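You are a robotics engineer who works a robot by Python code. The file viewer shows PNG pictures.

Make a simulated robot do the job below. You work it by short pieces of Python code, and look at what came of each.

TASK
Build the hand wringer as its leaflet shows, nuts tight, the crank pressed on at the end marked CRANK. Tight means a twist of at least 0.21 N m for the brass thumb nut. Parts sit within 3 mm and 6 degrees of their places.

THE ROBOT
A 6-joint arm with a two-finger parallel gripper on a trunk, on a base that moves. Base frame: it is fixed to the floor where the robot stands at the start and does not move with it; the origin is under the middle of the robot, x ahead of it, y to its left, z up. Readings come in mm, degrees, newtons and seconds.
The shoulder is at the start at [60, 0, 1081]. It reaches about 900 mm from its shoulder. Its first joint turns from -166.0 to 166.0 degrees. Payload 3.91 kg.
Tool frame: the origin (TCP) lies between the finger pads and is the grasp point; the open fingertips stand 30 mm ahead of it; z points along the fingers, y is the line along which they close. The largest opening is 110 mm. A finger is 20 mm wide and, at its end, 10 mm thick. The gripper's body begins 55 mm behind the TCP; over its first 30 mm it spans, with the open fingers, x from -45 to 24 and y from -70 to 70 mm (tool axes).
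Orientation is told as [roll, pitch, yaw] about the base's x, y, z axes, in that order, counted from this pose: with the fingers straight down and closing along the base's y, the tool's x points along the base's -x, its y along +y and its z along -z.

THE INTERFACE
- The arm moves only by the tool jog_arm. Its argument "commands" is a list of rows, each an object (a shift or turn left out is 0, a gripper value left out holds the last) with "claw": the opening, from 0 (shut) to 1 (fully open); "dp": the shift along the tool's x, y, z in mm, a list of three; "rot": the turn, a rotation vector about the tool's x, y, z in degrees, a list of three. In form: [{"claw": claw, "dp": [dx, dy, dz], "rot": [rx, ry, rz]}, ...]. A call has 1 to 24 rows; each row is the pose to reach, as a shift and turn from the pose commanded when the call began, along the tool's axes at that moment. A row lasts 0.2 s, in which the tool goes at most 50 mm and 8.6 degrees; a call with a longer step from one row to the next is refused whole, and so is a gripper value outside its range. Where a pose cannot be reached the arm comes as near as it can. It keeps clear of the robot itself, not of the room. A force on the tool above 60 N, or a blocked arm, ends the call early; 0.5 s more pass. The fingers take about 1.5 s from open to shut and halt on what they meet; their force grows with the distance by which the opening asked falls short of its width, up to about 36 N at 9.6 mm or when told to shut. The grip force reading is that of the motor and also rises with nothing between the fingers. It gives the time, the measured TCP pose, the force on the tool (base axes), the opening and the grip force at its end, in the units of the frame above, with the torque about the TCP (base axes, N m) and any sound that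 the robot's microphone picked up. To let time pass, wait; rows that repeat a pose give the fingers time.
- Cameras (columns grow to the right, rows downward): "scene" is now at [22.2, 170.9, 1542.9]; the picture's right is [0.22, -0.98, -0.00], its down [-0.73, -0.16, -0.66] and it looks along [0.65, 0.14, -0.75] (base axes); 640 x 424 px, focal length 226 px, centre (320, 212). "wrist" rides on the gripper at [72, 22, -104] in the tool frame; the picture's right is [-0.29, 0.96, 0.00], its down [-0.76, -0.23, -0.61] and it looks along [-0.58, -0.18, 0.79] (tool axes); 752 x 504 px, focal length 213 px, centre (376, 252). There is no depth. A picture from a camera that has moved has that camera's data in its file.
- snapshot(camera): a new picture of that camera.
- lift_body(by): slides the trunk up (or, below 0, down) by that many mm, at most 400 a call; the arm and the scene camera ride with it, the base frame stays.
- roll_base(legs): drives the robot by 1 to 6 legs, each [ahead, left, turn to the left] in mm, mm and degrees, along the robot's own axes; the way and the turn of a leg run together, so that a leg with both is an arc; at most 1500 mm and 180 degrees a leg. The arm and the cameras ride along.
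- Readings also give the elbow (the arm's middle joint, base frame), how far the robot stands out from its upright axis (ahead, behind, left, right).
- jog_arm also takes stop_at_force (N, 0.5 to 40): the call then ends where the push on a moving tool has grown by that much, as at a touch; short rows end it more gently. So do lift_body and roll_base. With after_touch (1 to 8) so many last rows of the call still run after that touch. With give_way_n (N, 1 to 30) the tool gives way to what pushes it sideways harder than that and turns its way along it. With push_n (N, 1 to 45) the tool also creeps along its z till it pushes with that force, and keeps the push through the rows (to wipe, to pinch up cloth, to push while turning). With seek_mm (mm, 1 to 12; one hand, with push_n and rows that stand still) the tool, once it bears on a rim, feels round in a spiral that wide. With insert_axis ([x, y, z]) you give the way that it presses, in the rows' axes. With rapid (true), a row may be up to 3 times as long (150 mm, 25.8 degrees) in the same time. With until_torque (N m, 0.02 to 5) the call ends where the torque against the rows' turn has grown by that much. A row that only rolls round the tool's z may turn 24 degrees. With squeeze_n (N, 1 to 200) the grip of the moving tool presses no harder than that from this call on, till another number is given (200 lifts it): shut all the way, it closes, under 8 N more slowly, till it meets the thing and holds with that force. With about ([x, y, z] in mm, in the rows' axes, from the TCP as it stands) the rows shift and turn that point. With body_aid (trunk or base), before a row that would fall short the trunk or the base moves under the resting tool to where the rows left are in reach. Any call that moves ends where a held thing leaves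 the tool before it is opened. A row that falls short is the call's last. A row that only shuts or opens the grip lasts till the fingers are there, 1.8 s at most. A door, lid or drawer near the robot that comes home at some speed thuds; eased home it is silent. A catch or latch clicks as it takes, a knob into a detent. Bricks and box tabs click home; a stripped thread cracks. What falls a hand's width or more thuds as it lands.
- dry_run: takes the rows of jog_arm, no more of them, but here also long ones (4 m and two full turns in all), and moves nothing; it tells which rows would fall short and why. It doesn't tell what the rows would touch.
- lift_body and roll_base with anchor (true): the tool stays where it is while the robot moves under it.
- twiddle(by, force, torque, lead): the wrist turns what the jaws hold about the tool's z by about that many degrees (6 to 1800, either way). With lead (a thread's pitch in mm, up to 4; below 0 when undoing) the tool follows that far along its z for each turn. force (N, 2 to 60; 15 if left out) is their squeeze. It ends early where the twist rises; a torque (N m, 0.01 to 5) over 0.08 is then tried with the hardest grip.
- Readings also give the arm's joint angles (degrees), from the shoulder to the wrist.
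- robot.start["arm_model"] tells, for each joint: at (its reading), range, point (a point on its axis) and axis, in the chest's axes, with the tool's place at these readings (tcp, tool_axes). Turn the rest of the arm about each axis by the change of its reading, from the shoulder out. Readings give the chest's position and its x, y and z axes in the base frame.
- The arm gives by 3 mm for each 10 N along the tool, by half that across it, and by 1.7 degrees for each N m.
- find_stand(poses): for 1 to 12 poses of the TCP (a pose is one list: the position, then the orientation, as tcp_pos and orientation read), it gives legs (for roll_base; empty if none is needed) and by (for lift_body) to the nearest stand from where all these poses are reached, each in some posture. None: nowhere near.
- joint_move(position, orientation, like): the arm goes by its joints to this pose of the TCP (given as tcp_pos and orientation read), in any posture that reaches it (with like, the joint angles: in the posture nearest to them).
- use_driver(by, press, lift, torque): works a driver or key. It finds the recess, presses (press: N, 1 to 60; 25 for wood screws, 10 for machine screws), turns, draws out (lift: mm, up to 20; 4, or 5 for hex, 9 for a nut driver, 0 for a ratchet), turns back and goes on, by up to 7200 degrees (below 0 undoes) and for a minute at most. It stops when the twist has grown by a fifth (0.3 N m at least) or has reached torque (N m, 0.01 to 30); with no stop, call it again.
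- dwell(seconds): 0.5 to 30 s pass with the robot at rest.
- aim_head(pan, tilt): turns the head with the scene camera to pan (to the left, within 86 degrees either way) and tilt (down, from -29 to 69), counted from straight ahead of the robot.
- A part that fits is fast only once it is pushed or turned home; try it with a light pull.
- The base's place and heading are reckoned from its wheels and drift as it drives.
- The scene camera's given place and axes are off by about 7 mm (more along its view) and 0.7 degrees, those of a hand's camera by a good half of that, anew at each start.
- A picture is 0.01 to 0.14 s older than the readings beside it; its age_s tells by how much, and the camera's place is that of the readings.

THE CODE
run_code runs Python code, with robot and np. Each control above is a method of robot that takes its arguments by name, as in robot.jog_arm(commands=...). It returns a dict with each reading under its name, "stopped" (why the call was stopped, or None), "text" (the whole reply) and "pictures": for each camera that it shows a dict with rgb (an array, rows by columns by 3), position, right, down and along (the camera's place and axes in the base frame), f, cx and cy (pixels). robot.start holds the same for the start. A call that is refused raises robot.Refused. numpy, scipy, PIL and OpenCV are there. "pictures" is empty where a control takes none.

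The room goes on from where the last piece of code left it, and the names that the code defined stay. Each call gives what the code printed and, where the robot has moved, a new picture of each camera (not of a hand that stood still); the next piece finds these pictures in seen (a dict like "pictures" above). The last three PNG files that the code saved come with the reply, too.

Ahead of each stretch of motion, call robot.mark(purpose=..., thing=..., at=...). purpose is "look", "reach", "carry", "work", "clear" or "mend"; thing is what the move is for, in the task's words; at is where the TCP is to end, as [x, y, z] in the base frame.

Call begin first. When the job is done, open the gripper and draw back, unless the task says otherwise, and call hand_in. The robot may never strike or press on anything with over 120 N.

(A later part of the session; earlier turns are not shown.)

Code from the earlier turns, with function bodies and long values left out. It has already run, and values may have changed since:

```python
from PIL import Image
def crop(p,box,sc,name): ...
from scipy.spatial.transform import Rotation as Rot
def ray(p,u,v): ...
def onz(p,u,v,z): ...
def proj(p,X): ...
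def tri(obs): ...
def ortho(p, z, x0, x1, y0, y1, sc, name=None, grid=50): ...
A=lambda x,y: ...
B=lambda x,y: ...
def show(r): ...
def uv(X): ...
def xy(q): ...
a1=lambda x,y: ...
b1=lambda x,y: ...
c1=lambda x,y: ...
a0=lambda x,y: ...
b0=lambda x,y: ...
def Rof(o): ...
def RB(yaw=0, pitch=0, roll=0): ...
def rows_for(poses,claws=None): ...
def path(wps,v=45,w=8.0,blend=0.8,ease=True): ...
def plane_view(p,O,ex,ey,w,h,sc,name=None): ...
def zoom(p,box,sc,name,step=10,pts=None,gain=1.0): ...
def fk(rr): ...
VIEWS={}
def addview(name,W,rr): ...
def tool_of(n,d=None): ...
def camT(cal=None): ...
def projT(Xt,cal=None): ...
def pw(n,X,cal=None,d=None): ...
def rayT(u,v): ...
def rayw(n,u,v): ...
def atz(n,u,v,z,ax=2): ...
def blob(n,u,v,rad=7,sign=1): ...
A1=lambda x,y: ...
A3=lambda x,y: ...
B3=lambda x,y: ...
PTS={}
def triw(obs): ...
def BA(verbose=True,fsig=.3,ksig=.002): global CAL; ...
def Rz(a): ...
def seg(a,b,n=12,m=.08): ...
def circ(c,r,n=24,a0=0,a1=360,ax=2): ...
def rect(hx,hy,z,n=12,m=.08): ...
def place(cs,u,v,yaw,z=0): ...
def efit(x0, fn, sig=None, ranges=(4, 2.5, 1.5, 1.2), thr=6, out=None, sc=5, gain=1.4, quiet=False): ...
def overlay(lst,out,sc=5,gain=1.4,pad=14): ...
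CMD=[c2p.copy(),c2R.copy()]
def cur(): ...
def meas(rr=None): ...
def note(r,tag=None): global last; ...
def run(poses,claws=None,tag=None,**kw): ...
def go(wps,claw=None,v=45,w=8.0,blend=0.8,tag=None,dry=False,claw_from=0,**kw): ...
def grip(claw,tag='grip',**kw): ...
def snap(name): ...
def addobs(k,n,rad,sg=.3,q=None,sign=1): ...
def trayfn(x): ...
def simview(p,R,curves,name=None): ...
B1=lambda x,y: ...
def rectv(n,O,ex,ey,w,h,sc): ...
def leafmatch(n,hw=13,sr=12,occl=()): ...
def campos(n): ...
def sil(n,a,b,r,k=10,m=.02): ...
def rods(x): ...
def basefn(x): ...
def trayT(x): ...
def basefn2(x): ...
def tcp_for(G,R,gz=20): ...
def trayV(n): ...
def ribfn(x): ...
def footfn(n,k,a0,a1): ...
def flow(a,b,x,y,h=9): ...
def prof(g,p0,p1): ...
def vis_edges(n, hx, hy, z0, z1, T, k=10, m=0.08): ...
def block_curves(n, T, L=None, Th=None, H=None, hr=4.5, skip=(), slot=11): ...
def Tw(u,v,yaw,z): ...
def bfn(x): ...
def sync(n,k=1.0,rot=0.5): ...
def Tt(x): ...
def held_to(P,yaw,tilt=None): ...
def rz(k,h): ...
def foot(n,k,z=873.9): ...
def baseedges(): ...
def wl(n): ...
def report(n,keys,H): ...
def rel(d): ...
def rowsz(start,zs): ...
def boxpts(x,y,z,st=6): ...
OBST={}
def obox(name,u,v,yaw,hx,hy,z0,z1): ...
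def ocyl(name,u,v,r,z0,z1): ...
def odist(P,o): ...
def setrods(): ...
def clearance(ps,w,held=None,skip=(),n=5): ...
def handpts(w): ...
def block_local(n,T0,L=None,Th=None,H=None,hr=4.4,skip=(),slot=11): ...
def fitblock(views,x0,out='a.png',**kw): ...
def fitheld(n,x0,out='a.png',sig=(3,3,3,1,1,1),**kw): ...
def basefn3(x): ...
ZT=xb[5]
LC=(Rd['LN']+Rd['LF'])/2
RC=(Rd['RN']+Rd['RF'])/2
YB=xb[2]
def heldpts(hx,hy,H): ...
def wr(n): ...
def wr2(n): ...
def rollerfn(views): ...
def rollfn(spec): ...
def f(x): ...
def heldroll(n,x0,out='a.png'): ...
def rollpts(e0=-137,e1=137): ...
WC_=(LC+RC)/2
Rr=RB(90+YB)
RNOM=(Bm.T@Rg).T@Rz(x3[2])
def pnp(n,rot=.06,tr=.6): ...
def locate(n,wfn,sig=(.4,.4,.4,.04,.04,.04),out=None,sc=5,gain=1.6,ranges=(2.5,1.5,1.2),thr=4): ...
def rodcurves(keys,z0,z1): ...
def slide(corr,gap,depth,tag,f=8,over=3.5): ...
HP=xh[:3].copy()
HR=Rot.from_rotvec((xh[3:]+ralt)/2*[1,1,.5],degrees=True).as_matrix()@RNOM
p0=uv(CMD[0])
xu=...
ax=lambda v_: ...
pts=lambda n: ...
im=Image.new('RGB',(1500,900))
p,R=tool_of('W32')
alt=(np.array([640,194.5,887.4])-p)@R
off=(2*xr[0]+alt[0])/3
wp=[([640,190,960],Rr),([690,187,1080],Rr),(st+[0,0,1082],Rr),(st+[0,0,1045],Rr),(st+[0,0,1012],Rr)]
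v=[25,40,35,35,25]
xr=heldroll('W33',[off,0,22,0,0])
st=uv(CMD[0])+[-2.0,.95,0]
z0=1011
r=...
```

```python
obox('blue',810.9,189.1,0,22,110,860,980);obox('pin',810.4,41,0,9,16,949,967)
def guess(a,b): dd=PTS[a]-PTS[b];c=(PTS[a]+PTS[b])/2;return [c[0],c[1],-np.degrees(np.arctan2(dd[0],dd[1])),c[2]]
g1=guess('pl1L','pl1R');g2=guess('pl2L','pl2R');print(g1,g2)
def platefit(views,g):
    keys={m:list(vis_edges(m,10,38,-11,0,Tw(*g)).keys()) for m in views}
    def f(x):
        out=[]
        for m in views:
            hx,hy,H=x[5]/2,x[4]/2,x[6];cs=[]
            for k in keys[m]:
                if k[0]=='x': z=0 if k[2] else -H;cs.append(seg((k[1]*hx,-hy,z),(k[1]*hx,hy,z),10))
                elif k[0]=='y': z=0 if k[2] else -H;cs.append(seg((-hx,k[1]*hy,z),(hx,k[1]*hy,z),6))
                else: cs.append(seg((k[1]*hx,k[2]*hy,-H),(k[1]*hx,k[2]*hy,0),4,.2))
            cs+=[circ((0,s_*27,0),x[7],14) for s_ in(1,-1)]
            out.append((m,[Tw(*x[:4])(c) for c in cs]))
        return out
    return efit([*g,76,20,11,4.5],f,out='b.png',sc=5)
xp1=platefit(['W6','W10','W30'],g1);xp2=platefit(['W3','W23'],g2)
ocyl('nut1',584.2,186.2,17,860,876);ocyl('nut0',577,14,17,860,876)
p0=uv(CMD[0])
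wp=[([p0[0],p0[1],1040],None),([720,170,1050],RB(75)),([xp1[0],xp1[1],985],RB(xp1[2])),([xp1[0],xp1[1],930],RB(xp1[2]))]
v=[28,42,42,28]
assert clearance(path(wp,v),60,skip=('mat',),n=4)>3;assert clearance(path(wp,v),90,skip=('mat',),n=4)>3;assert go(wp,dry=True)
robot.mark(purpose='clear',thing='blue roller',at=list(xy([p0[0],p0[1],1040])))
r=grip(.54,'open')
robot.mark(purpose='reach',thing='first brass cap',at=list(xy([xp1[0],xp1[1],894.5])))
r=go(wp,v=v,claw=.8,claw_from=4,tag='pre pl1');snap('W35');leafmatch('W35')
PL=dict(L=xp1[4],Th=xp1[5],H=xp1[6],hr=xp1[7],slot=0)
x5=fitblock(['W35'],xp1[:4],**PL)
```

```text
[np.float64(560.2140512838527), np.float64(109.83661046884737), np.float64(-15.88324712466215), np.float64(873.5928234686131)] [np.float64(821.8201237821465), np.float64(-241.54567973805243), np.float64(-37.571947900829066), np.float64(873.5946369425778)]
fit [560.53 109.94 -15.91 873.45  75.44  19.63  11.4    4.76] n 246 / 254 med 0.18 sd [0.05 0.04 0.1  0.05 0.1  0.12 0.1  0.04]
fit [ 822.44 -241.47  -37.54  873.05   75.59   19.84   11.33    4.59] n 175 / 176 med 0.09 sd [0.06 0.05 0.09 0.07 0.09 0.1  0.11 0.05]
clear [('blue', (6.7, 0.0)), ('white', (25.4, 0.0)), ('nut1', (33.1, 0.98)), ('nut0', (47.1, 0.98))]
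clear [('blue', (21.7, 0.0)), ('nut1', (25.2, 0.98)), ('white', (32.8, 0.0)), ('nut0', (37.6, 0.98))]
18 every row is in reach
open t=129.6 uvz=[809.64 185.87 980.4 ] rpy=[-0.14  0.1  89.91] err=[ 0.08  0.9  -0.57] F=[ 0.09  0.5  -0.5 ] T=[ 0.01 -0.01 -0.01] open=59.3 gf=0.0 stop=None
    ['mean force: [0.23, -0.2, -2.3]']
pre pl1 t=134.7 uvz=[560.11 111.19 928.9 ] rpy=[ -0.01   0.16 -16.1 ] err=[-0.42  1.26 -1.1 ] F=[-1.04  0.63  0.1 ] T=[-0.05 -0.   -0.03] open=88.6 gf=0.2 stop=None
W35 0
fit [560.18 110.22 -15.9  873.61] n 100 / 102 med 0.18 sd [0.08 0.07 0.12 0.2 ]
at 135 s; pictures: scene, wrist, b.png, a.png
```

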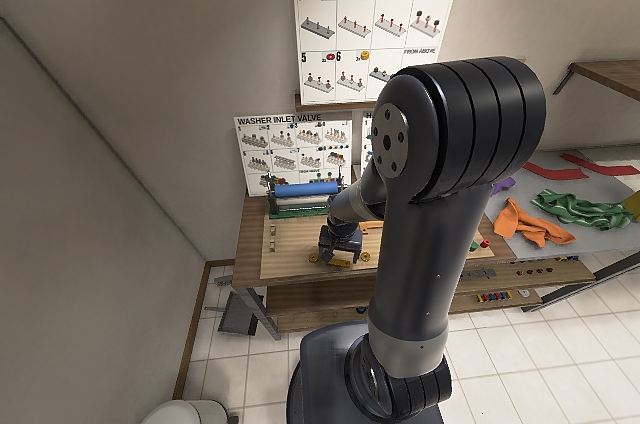

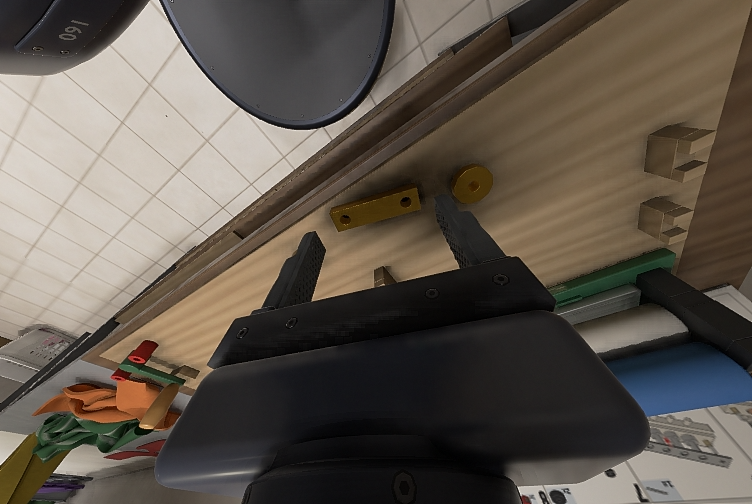

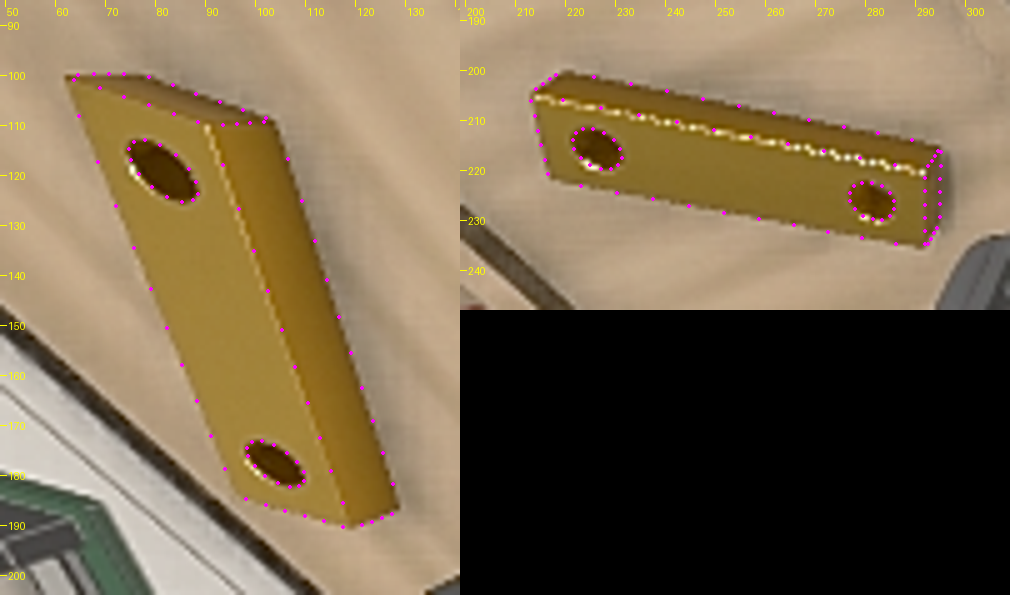

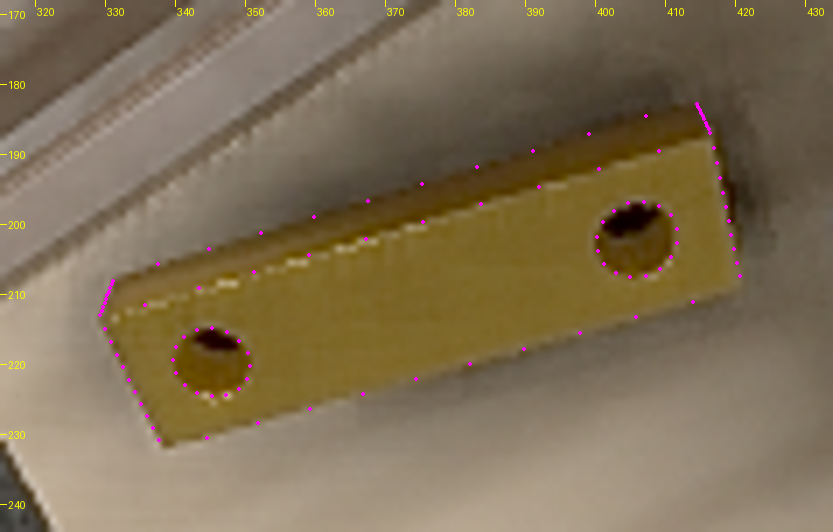

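```python
def pick_flat(nview,x,zt,kw,tagn):
    global HP,HR
    sync(nview,.65,.6);Rg=RB(x[2])
    r=go([([x[0],x[1],zt],Rg)],v=18,blend=.6,tag='in '+tagn)
    r=grip(0);n=snap(tagn+'g');leafmatch(n);VIEWS[n]['d']=pnp(n)
    p,R=tool_of(n);alt=(np.array([x[0],x[1],x[3]])-p)@R;ralt=Rot.from_matrix(R.T@Rz(x[2])@RNOM.T).as_rotvec(degrees=True)
    xh=fitheld(n,[alt[0],0,alt[2],0,0,0],sig=(3,3,3,.4,.4,.6),**kw);print(alt,ralt)
    assert 74<r['opening']<77 and np.abs(xh[:3]-alt).max()<2
    HP=xh[:3].copy();HR=Rot.from_rotvec((xh[3:]+ralt)/2*[1,1,.5],degrees=True).as_matrix()@RNOM
    sync(n,.6,.3)
pick_flat('W35',x5,894.5,PL,'pl1')
wp=[held_to([x5[0],x5[1],930],x5[2]),held_to([720,270,1068],65),held_to(LC+[0,0,ZT+12+24],90+YB),held_to(LC+[0,0,ZT+12+8],90+YB)]
v=[28,45,35,12]
assert clearance(path(wp,v),76,heldpts(10,38,12),skip=('mat','nut1'))>4;assert go(wp,dry=True)
robot.mark(purpose='carry',thing='first brass cap',at=list(xy(held_to(LC+[0,0,976],90+YB)[0])))
r=go(wp,v=v,tag='hover pl1');snap('W36');leafmatch('W36')
locate('W36',rodcurves(('LN','LF'),968,1008),out='b.png')
xh=fitheld('W36',[*HP,0,0,0],sig=(3,3,3,.4,.4,.6),**PL)
e=report('W36',('LN','LF'),12)
```

```text
in pl1 t=136.0 uvz=[559.55 110.58 894.33] rpy=[  0.01   0.22 -16.15] err=[-0.63  0.36 -0.17] F=[-0.13 -0.59  0.8 ] T=[-0.02  0.02  0.01] open=88.6 gf=0.2 stop=None
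grip t=137.0 uvz=[560.28 111.01 895.08] rpy=[ -0.11   0.24 -16.16] err=[0.09 0.79 0.58] F=[-0.76 -1.1   0.7 ] T=[0.01 0.04 0.03] open=75.6 gf=36.4 stop=None
    ['mean force: [0.43, 0.36, 0.6]']
pl1g 0
fit [-0.04  0.1  21.21 -0.31 -0.13 -0.11] n 98 / 102 med 0.17 sd [0.13 0.06 0.22 0.4  0.33 0.24]
[ 0.19 -0.94 21.05] [-0.08 -0.25 -0.22]
clear [('rodLN', (8.5, 0.98)), ('rodLF', (8.5, 0.98)), ('nut0', (34.8, 0.0)), ('blue', (58.5, 0.98)), ('upL', (75.0, 0.98))]
17 every row is in reach
hover pl1 t=141.8 uvz=[ 811.59  311.33 1072.8 ] rpy=[-0.07  0.22 89.65] err=[0.29 0.35 1.11] F=[ 0.26 -0.43 -0.9 ] T=[-0.01  0.   -0.03] open=75.6 gf=36.1 stop=None
W36 8
pnp [ 0.45 -0.29  0.68 -0.04 -0.03  0.02]
fit [ 0.59 -0.38  0.68 -0.04 -0.03  0.02] n 39 / 40 med 0.17 sd [0.1  0.17 0.4  0.04 0.04 0.04]
fit [ 0.3   0.14 20.77 -0.47  0.01 -0.55] n 99 / 102 med 0.18 sd [0.14 0.08 0.24 0.52 0.31 0.31]
hole - tip [array([ 0.73, -0.35,  9.73]), array([ 0.73, -0.42,  9.6 ])] tilt [0.13 0.05] tool [ 812.1   310.63 1073.36]
at 142 s; pictures: scene, wrist, b.png, a.png
```

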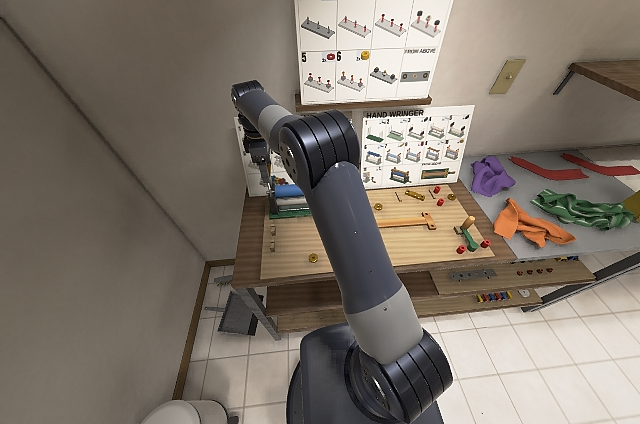

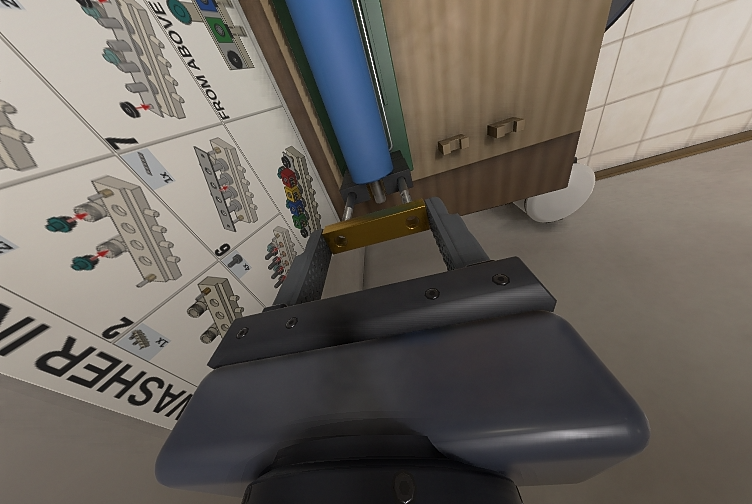

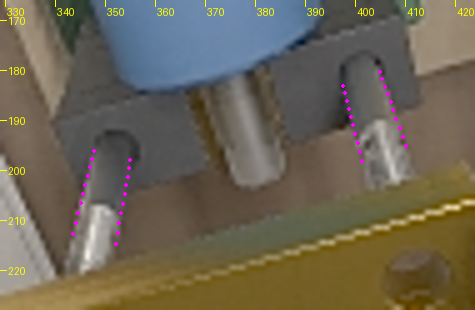

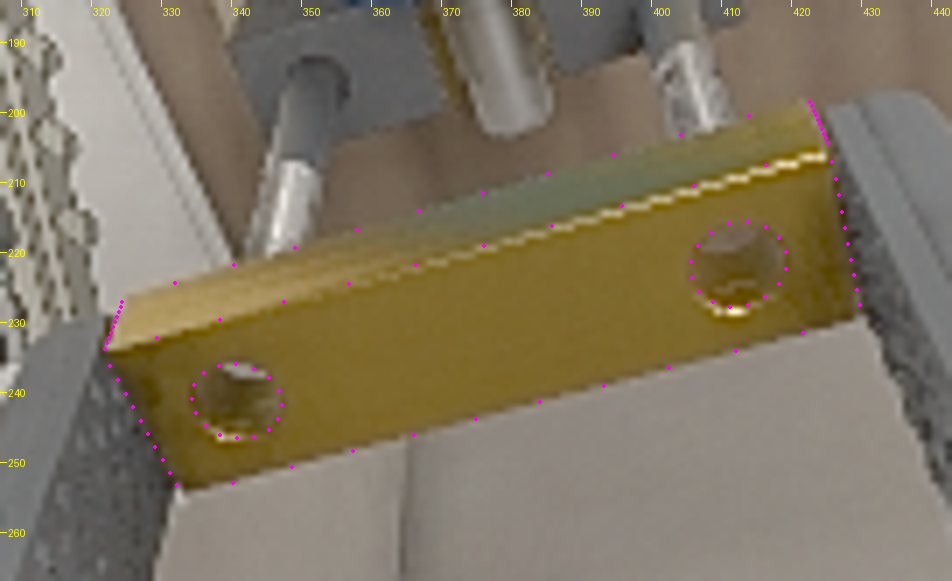

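```python
r=slide((-.7,.4),9.3,ZT-964,'seat pl1');snap('W37')
```

```text
seat pl1 t=144.8 uvz=[ 810.53  311.16 1034.76] rpy=[-0.12  0.25 89.61] err=[-0.06 -0.23 42.35] F=[-0.13  0.48  0.8 ] T=[-0.    0.02  0.01] open=75.6 gf=36.0 stop=stopped in row 8: the force on the tool changed by as much as was asked; the commanded pose now lies on the row's line, as far along as the tool got
    ["stopped in row 8: the force on the tool changed by as much as was asked; the commanded pose now lies on the row's line, as far along as the tool got"]
went 38.0 of 75.8
at 145 s; pictures: scene, wrist
```

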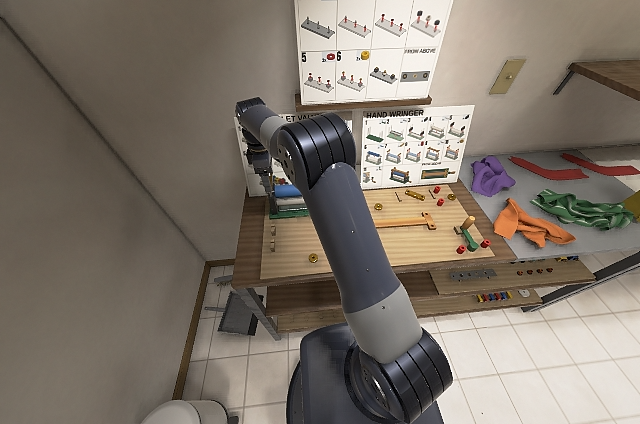

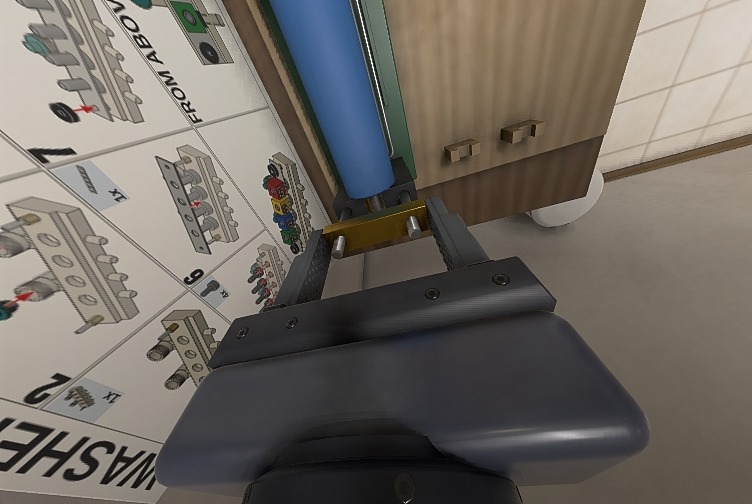

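```python
leafmatch('W37')
locate('W37',lambda n:[circ(rz(k,ZT),2.9,16) for k in('LN','LF')]+rodcurves(('LN','LF'),1017,1028)(n),out='b.png',sc=12)
e=report('W37',('LN','LF'),12)
```

```text
W37 5
pnp [ 0.18  0.61 -0.54  0.01 -0.    0.02]
fit [ 0.33  0.2  -0.96  0.01 -0.01  0.04] n 69 / 72 med 0.07 sd [0.04 0.1  0.15 0.04 0.04 0.04]
hole - tip [array([ -0.59,   0.48, -29.78]), array([ -0.59,   0.44, -29.91])] tilt [0.14 0.09] tool [ 810.79  311.5  1033.85]
at 145 s; pictures: b.png
```

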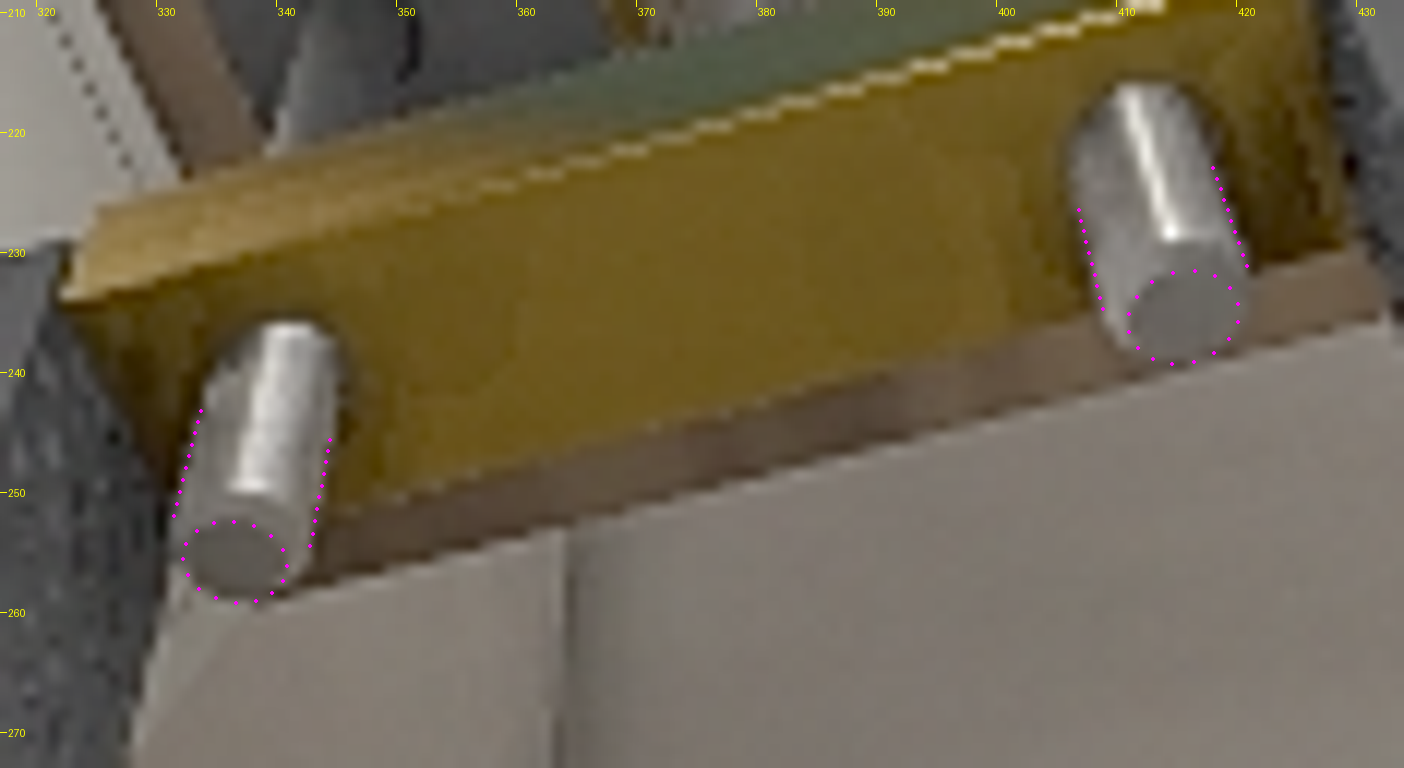

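```python
st=uv(CMD[0])+[.5,-.4,0]
r=run(rowsz(st,[.2,-.8,-3,-8,-19,-31,-34,-36.5,-38.5,-40.5]),tag='seat pl1',stop_at_force=9);snap('W38')
```

```text
seat pl1 t=148.1 uvz=[810.98 310.89 997.76] rpy=[-0.11  0.19 89.62] err=[-0.05  0.13  3.5 ] F=[0.24 0.34 0.  ] T=[-0.01 -0.02  0.03] open=75.6 gf=35.5 stop=stopped in row 10: the force on the tool changed by as much as was asked; the commanded pose now lies on the row's line, as far along as the tool got
    ["stopped in row 10: the force on the tool changed by as much as was asked; the commanded pose now lies on the row's line, as far along as the tool got"]
at 148 s; pictures: scene, wrist
```

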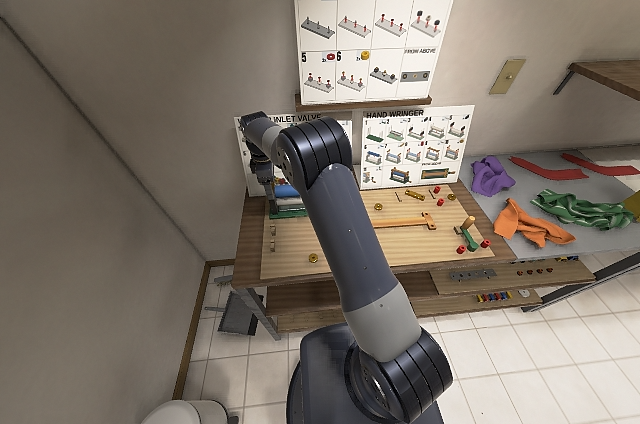

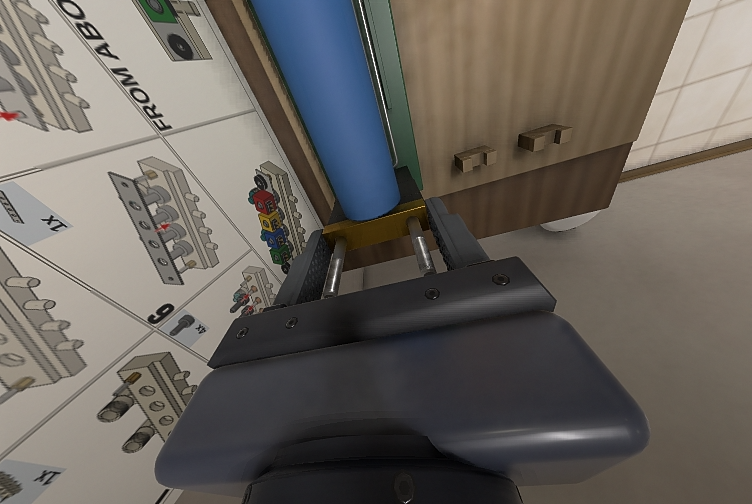

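```python
for n in ['W24','W27','W28']:
    if n!='W27': leafmatch(n)
    VIEWS[n]['d']=pnp(n)
im=Image.new('RGB',(1500,1000))
im.paste(zoom(VIEWS['W23'],(110,160,340,290),6,None,gain=1.4),(0,0));im.save('a.png')
zoom(VIEWS['W27'],(320,215,440,305),9,'b.png',gain=1.6)
zoom(VIEWS['W35'],(95,325,205,440),8,'c.png',gain=1.8)
for nm,o in dict(spA=[('W1',*A1(488,936)),('W23',141.5,211.5)],spB=[('W1',*A1(511,1047)),('W23',191.5,266)],nut3=[('W1',*A1(401,989)),('W23',135.5,241.5)],spC=[('W1',*A1(322,462)),('W35',140,358.5)],spD=[('W1',*A1(116,572)),('W35',120,378)]).items():
    print(nm,triw(o))
print([atz('W23',*q,866) for q in [(295,171),(327,212),(187,226),(225,256)]])
```

```text
W24 2
W28 10
spA [ 768.23 -321.38  884.58]
spB [ 834.86 -337.12  885.35]
nut3 [ 789.62 -377.97  874.62]
spC [ 562.88 -296.9   882.39]
spD [ 574.35 -388.14  883.27]
[array([ 798.86, -175.27,  866.  ]), array([ 847.06, -170.42,  866.  ]), array([ 798.65, -317.44,  866.  ]), array([ 846.2 , -312.86,  866.  ])]
at 148 s; pictures: a.png, b.png, c.png
```

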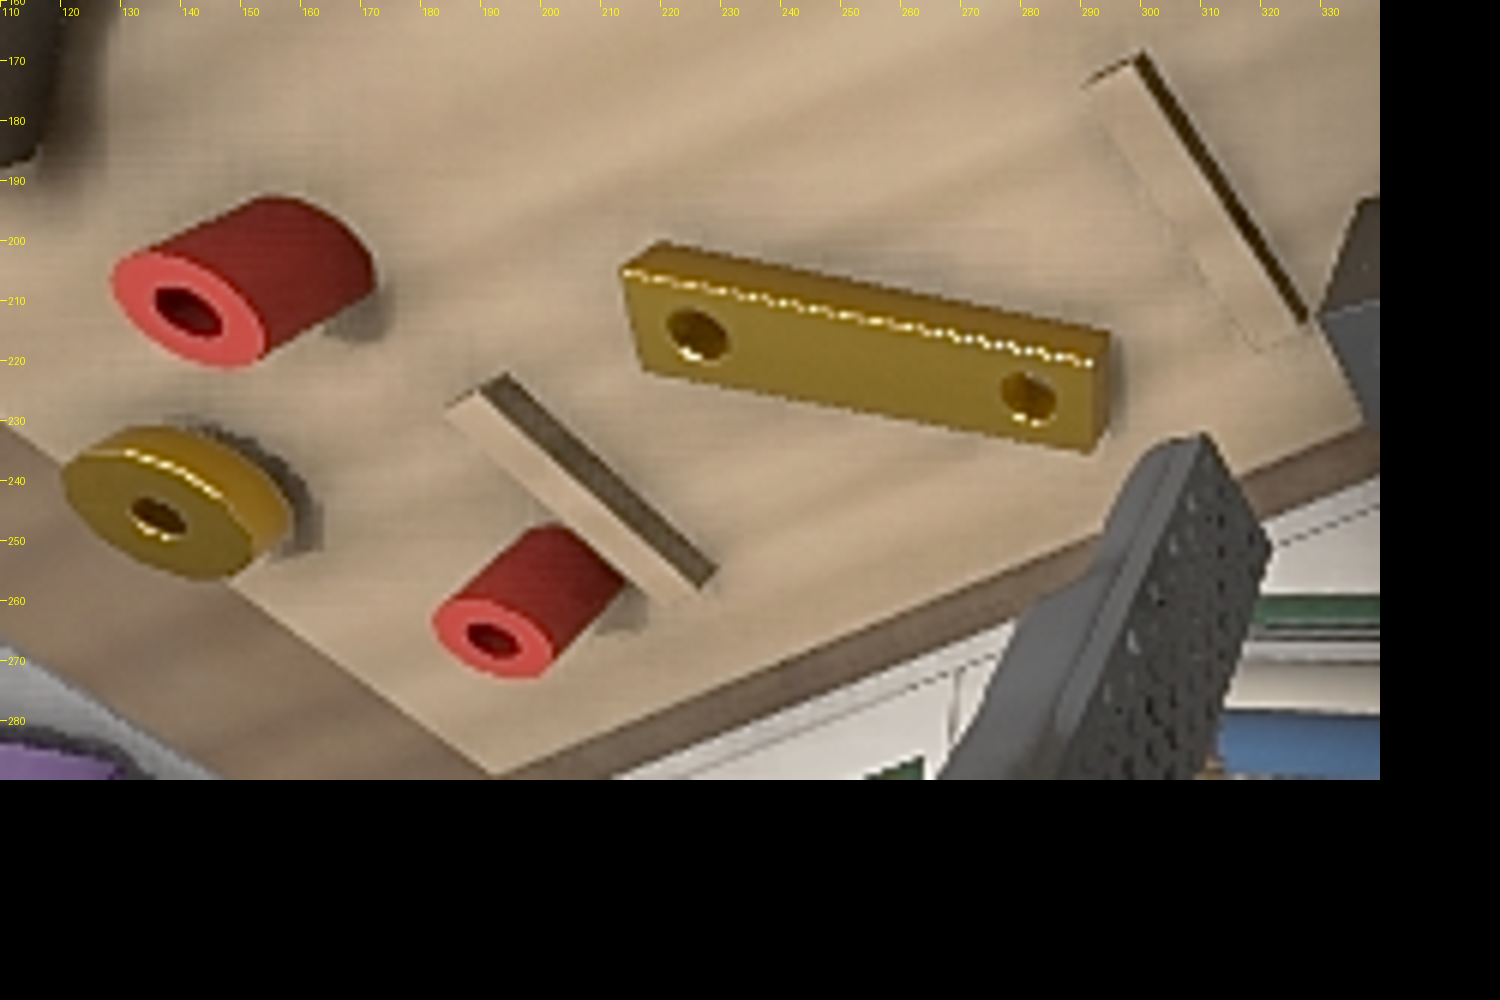

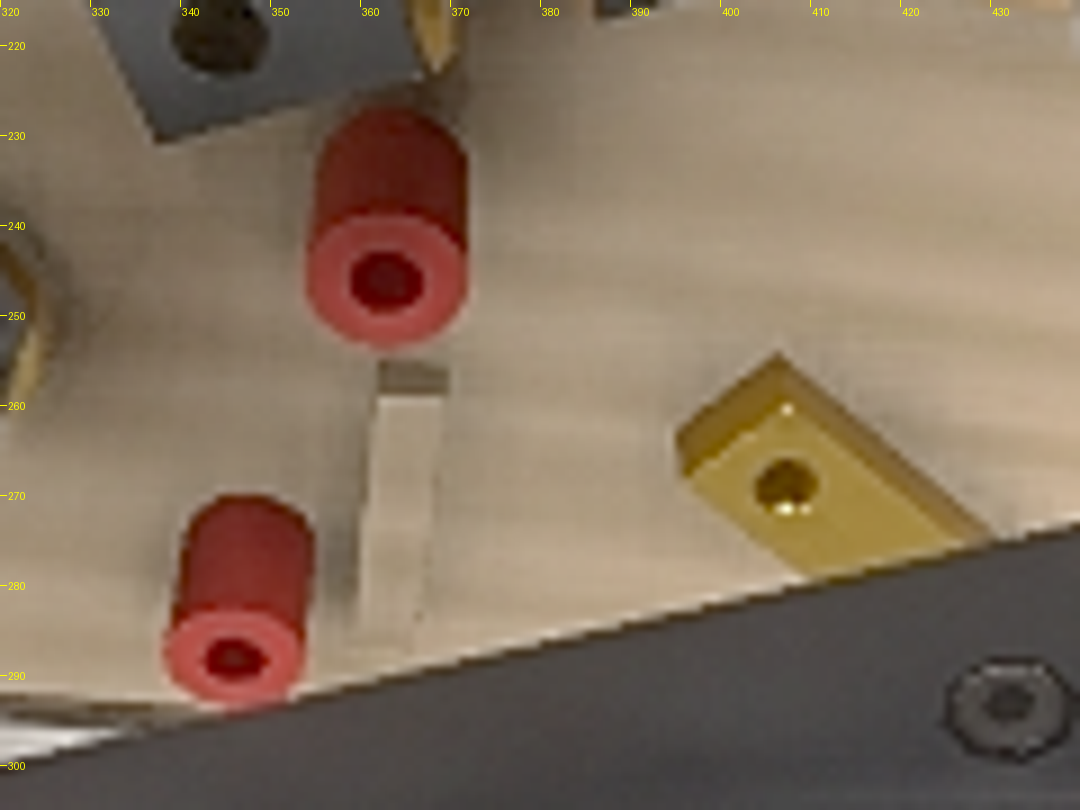

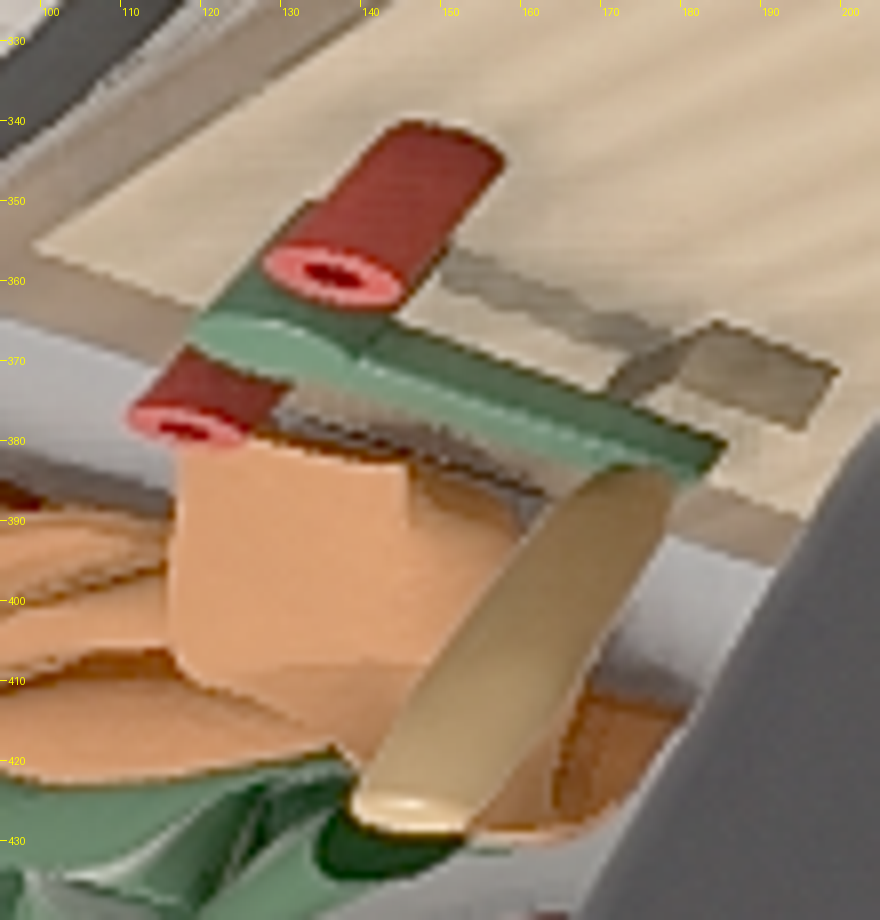

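```python
obox('upL',811.3,311,0,38,10,870,976.5)
SP=dict(A=(768.2,-321.4),B=(834.9,-337.1),C=(562.9,-296.9),D=(574.4,-388.1))
for k,q in SP.items(): ocyl('sp'+k,*q,10,860,886)
ocyl('nut3',789.6,-378,17,860,876);ocyl('nut2',775,-78,17,860,876);obox('strip1',823,-176,0,25,6,860,870);obox('strip2',823,-316,0,25,6,860,870)
p0=uv(CMD[0])
wp=[([p0[0],p0[1],1078],None),([811,240,1085],RB(75)),([820,-60,1085],RB(-10)),([xp2[0],xp2[1],1000],RB(xp2[2])),([xp2[0],xp2[1],930],RB(xp2[2]))]
v=[30,42,48,42,28]
assert clearance(path(wp,v),90,skip=('mat',),n=4)>3;assert go(wp,dry=True)
robot.mark(purpose='clear',thing='first brass cap',at=list(xy([p0[0],p0[1],1078])))
r=grip(.81,'open')
robot.mark(purpose='reach',thing='second brass cap',at=list(xy([xp2[0],xp2[1],894.5])))
r=go(wp,v=v,tag='pre pl2');snap('W39');leafmatch('W39');VIEWS['W39']['d']=pnp('W39')
x6=fitblock(['W39'],xp2[:4],**PL)
```

```text
clear [('upL', (6.8, 0.0)), ('rodLF', (13.7, 0.0)), ('rodLN', (14.2, 0.05)), ('blue', (23.0, 0.0))]
22 every row is in reach
open t=148.7 uvz=[811.27 309.96 997.66] rpy=[-0.04  0.31 89.68] err=[ 0.29 -0.92 -0.1 ] F=[-0.18 -0.47 -0.3 ] T=[-0.01  0.03  0.  ] open=89.6 gf=0.0 stop=None
    ['mean force: [0.45, -0.01, 0.1]']
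pre pl2 t=154.5 uvz=[ 824.76 -242.21  930.02] rpy=[  0.15  -0.02 -37.47] err=[ 2.32 -0.73  0.02] F=[-0.13  0.48 -0.4 ] T=[-0.01  0.03  0.02] open=89.6 gf=0.1 stop=None
W39 2
fit [ 822.03 -241.2   -37.55  873.46] n 102 / 102 med 0.18 sd [0.07 0.08 0.12 0.21]
at 155 s; pictures: scene, wrist, a.png
```

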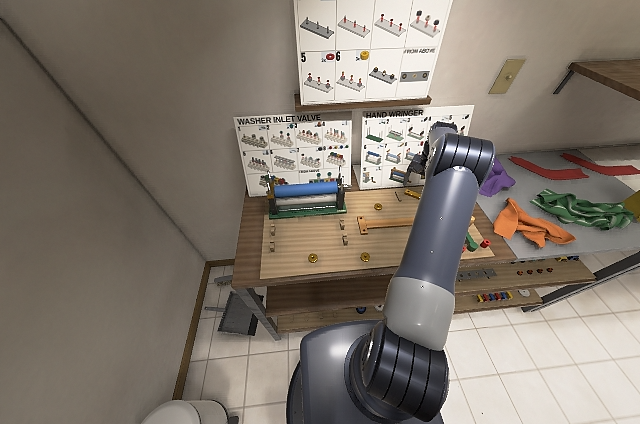

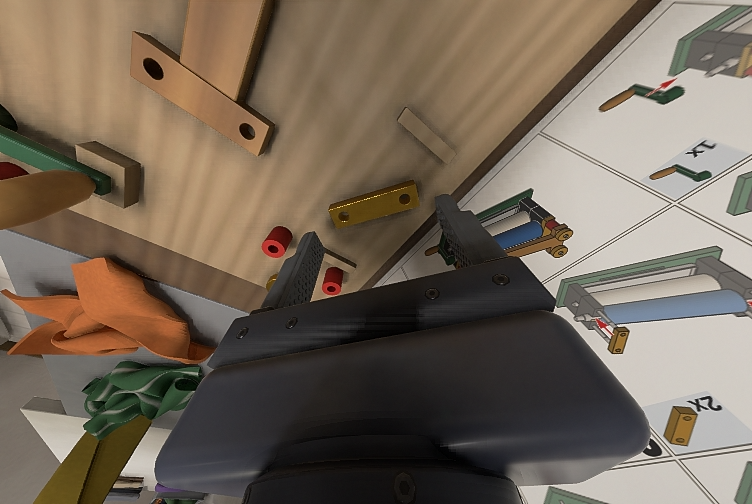

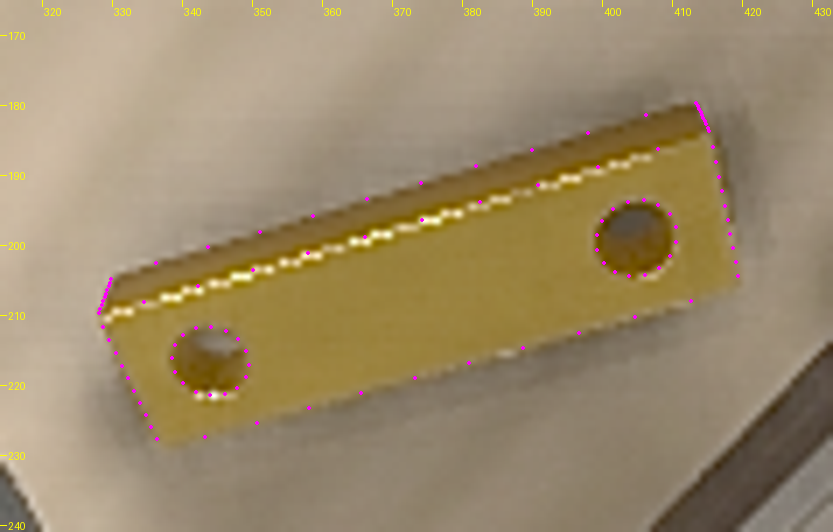

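```python
pick_flat('W39',x6,894.5,PL,'pl2')
wp=[held_to([x6[0],x6[1],930],x6[2]),held_to([812,-40,1066],-80),held_to(RC+[0,0,ZT+12+24],-90+YB),held_to(RC+[0,0,ZT+12+8],-90+YB)]
v=[28,45,30,11]
assert clearance(path(wp,v),76,heldpts(10,38,12),skip=('mat',))>4;assert go(wp,dry=True)
robot.mark(purpose='carry',thing='second brass cap',at=list(xy(held_to(RC+[0,0,976],-90+YB)[0])))
r=go(wp,v=v,tag='hover pl2');snap('W40');leafmatch('W40')
locate('W40',rodcurves(('RN','RF'),968,1008),out='b.png')
xh=fitheld('W40',[*HP,0,0,0],sig=(3,3,3,.4,.4,.6),**PL)
e=report('W40',('RN','RF'),12)
```

```text
in pl2 t=155.7 uvz=[ 823.77 -239.96  893.16] rpy=[  0.14   0.03 -37.47] err=[ 1.74  1.24 -1.34] F=[ 0.48  0.13 -0.2 ] T=[0.03 0.01 0.02] open=89.6 gf=0.1 stop=None
grip t=156.9 uvz=[ 823.91 -239.88  893.75] rpy=[  0.16  -0.17 -37.52] err=[ 1.88  1.32 -0.75] F=[ 1.   0.9 -0.7] T=[-0.    0.04 -0.03] open=75.7 gf=35.8 stop=None
    ['mean force: [-0.1, -0.26, 0.07]']
pl2g 2
fit [ 0.76  0.1  20.31 -0.32 -0.51 -0.05] n 101 / 102 med 0.18 sd [0.12 0.06 0.2  0.38 0.44 0.22]
[ 1.05 -1.76 20.02] [0.21 0.09 0.08]
clear [('rodRN', (8.5, 0.98)), ('rodRF', (8.5, 0.98)), ('strip1', (14.9, 0.0)), ('strip2', (25.0, 0.0)), ('leaflet', (32.2, 0.0))]
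11 every row is in reach
hover pl2 t=161.0 uvz=[ 811.38   65.65 1069.57] rpy=[ -0.17   0.04 -90.37] err=[ 0.92 -0.75 -1.23] F=[-0.24 -0.87 -1.1 ] T=[ 0.02 -0.01 -0.01] open=75.7 gf=35.8 stop=None
W40 11
pnp [ 0.03  0.42  0.74 -0.04  0.02  0.03]
fit [ 0.33  0.36  0.74 -0.04  0.01  0.03] n 40 / 40 med 0.13 sd [0.09 0.17 0.4  0.04 0.04 0.04]
fit [ 0.5   0.01 20.69 -0.24  0.14 -0.04] n 101 / 102 med 0.16 sd [0.11 0.06 0.19 0.35 0.32 0.21]
hole - tip [array([ 0.54, -0.02,  7.28]), array([ 0.54, -0.16,  7.15])] tilt [0.14 0.12] tool [ 811.08   66.38 1070.01]
at 161 s; pictures: scene, wrist, b.png, a.png
```

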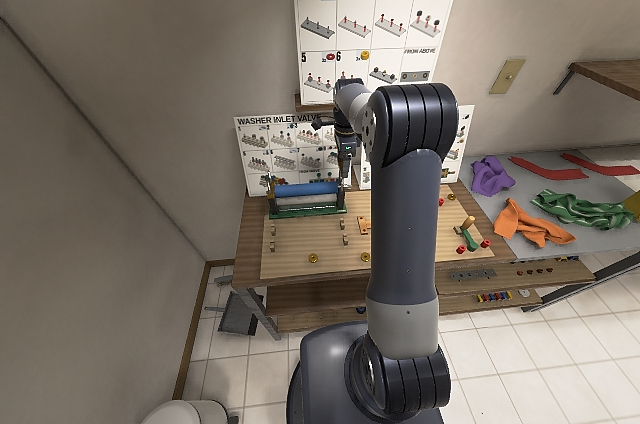

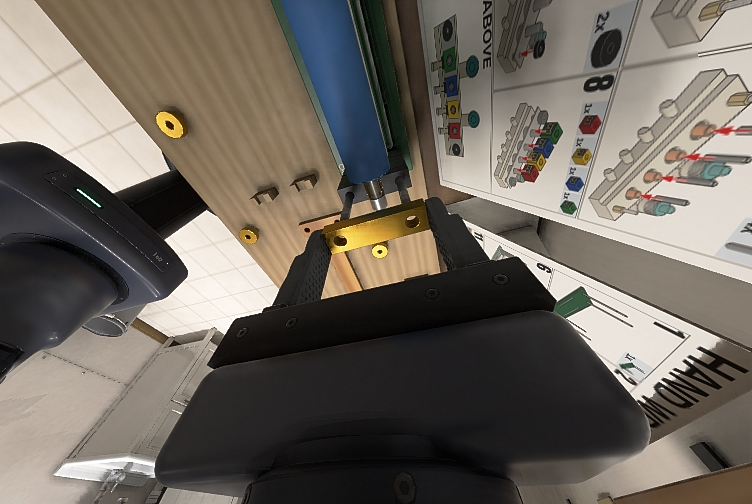

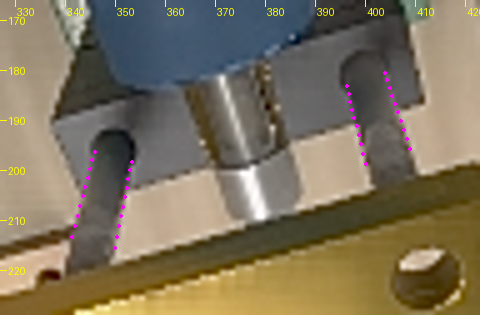

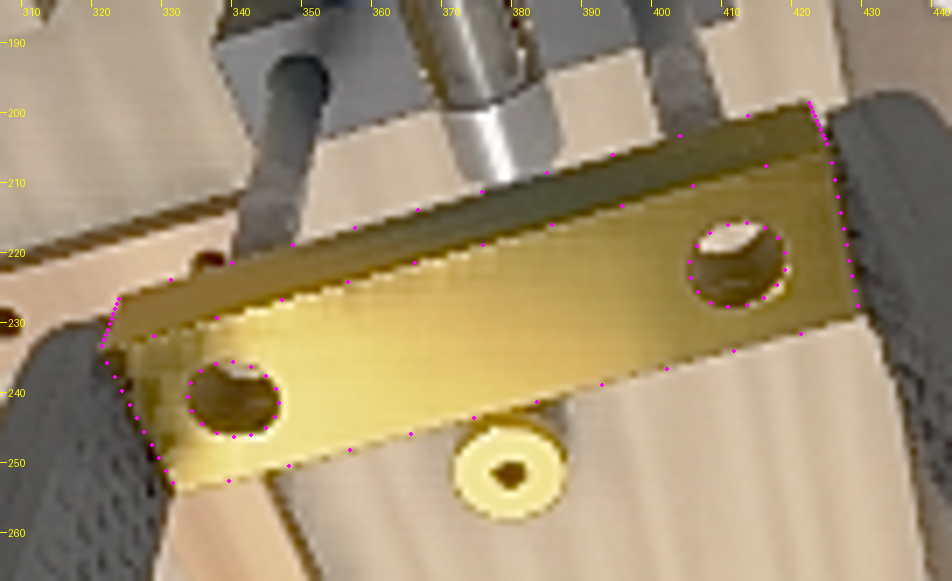

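```python
r=slide((-.4,.05),7.0,ZT-964.5,'seat pl2');snap('W41')
```

```text
seat pl2 t=164.0 uvz=[ 809.91   66.31 1033.48] rpy=[  0.08   0.09 -90.27] err=[-0.15 -0.14 39.18] F=[ 1.32 -0.2  -0.3 ] T=[-0.   -0.03 -0.01] open=75.7 gf=36.0 stop=stopped in row 8: the force on the tool changed by as much as was asked; the commanded pose now lies on the row's line, as far along as the tool got
    ["stopped in row 8: the force on the tool changed by as much as was asked; the commanded pose now lies on the row's line, as far along as the tool got"]
went 36.1 of 73.0
at 164 s; pictures: scene, wrist
```

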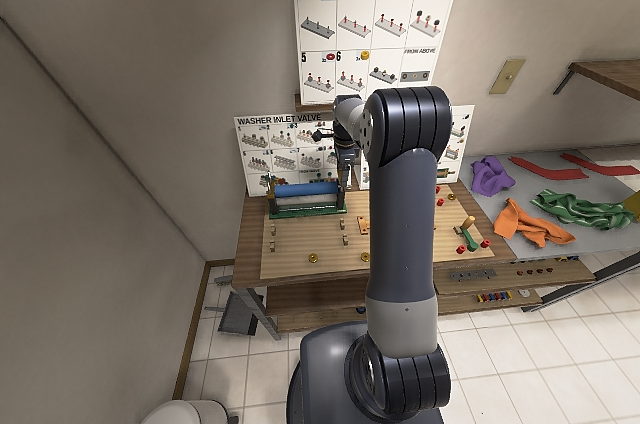

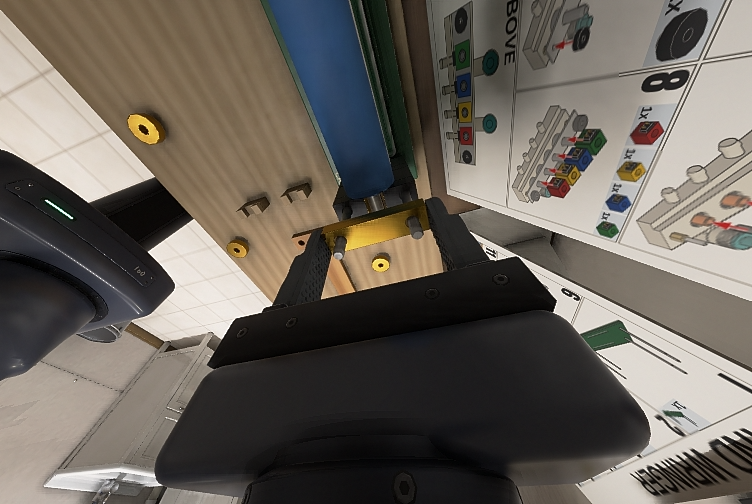

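```python
leafmatch('W41')
locate('W41',lambda n:[circ(rz(k,ZT),2.9,16) for k in('RN','RF')]+rodcurves(('RN','RF'),1017,1028)(n),out='b.png',sc=12)
e=np.mean(report('W41',('RN','RF'),12),0);c=-e[:2]*.85;print(c);assert np.abs(c).max()<1.2
st=uv(CMD[0])+[c[0],c[1],0]
r=run(rowsz(st,[.2,-.8,-3,-8,-19,-31,-34,-36.5,-38.5,-40.5]),tag='seat pl2',stop_at_force=9);snap('W42')
```

```text
W41 9
pnp [-0.41  0.44  0.1  -0.02  0.03  0.02]
fit [ 0.03  0.29 -0.5  -0.03  0.03  0.02] n 70 / 72 med 0.16 sd [0.04 0.1  0.16 0.04 0.04 0.04]
hole - tip [array([ -0.73,   0.17, -29.96]), array([ -0.73,   0.08, -29.89])] tilt [-0.07  0.09] tool [ 809.69   66.57 1032.87]
[ 0.62 -0.11]
seat pl2 t=165.4 uvz=[ 810.51   64.98 1033.36] rpy=[  0.08   0.09 -90.27] err=[-0.02 -1.22 40.38] F=[0.01 1.39 0.8 ] T=[ 0.03 -0.04  0.03] open=75.7 gf=36.1 stop=stopped in row 5: the force on the tool changed by as much as was asked; the commanded pose now lies on the row's line, as far along as the tool got
    ["stopped in row 5: the force on the tool changed by as much as was asked; the commanded pose now lies on the row's line, as far along as the tool got"]
at 165 s; pictures: scene, wrist, b.png
```

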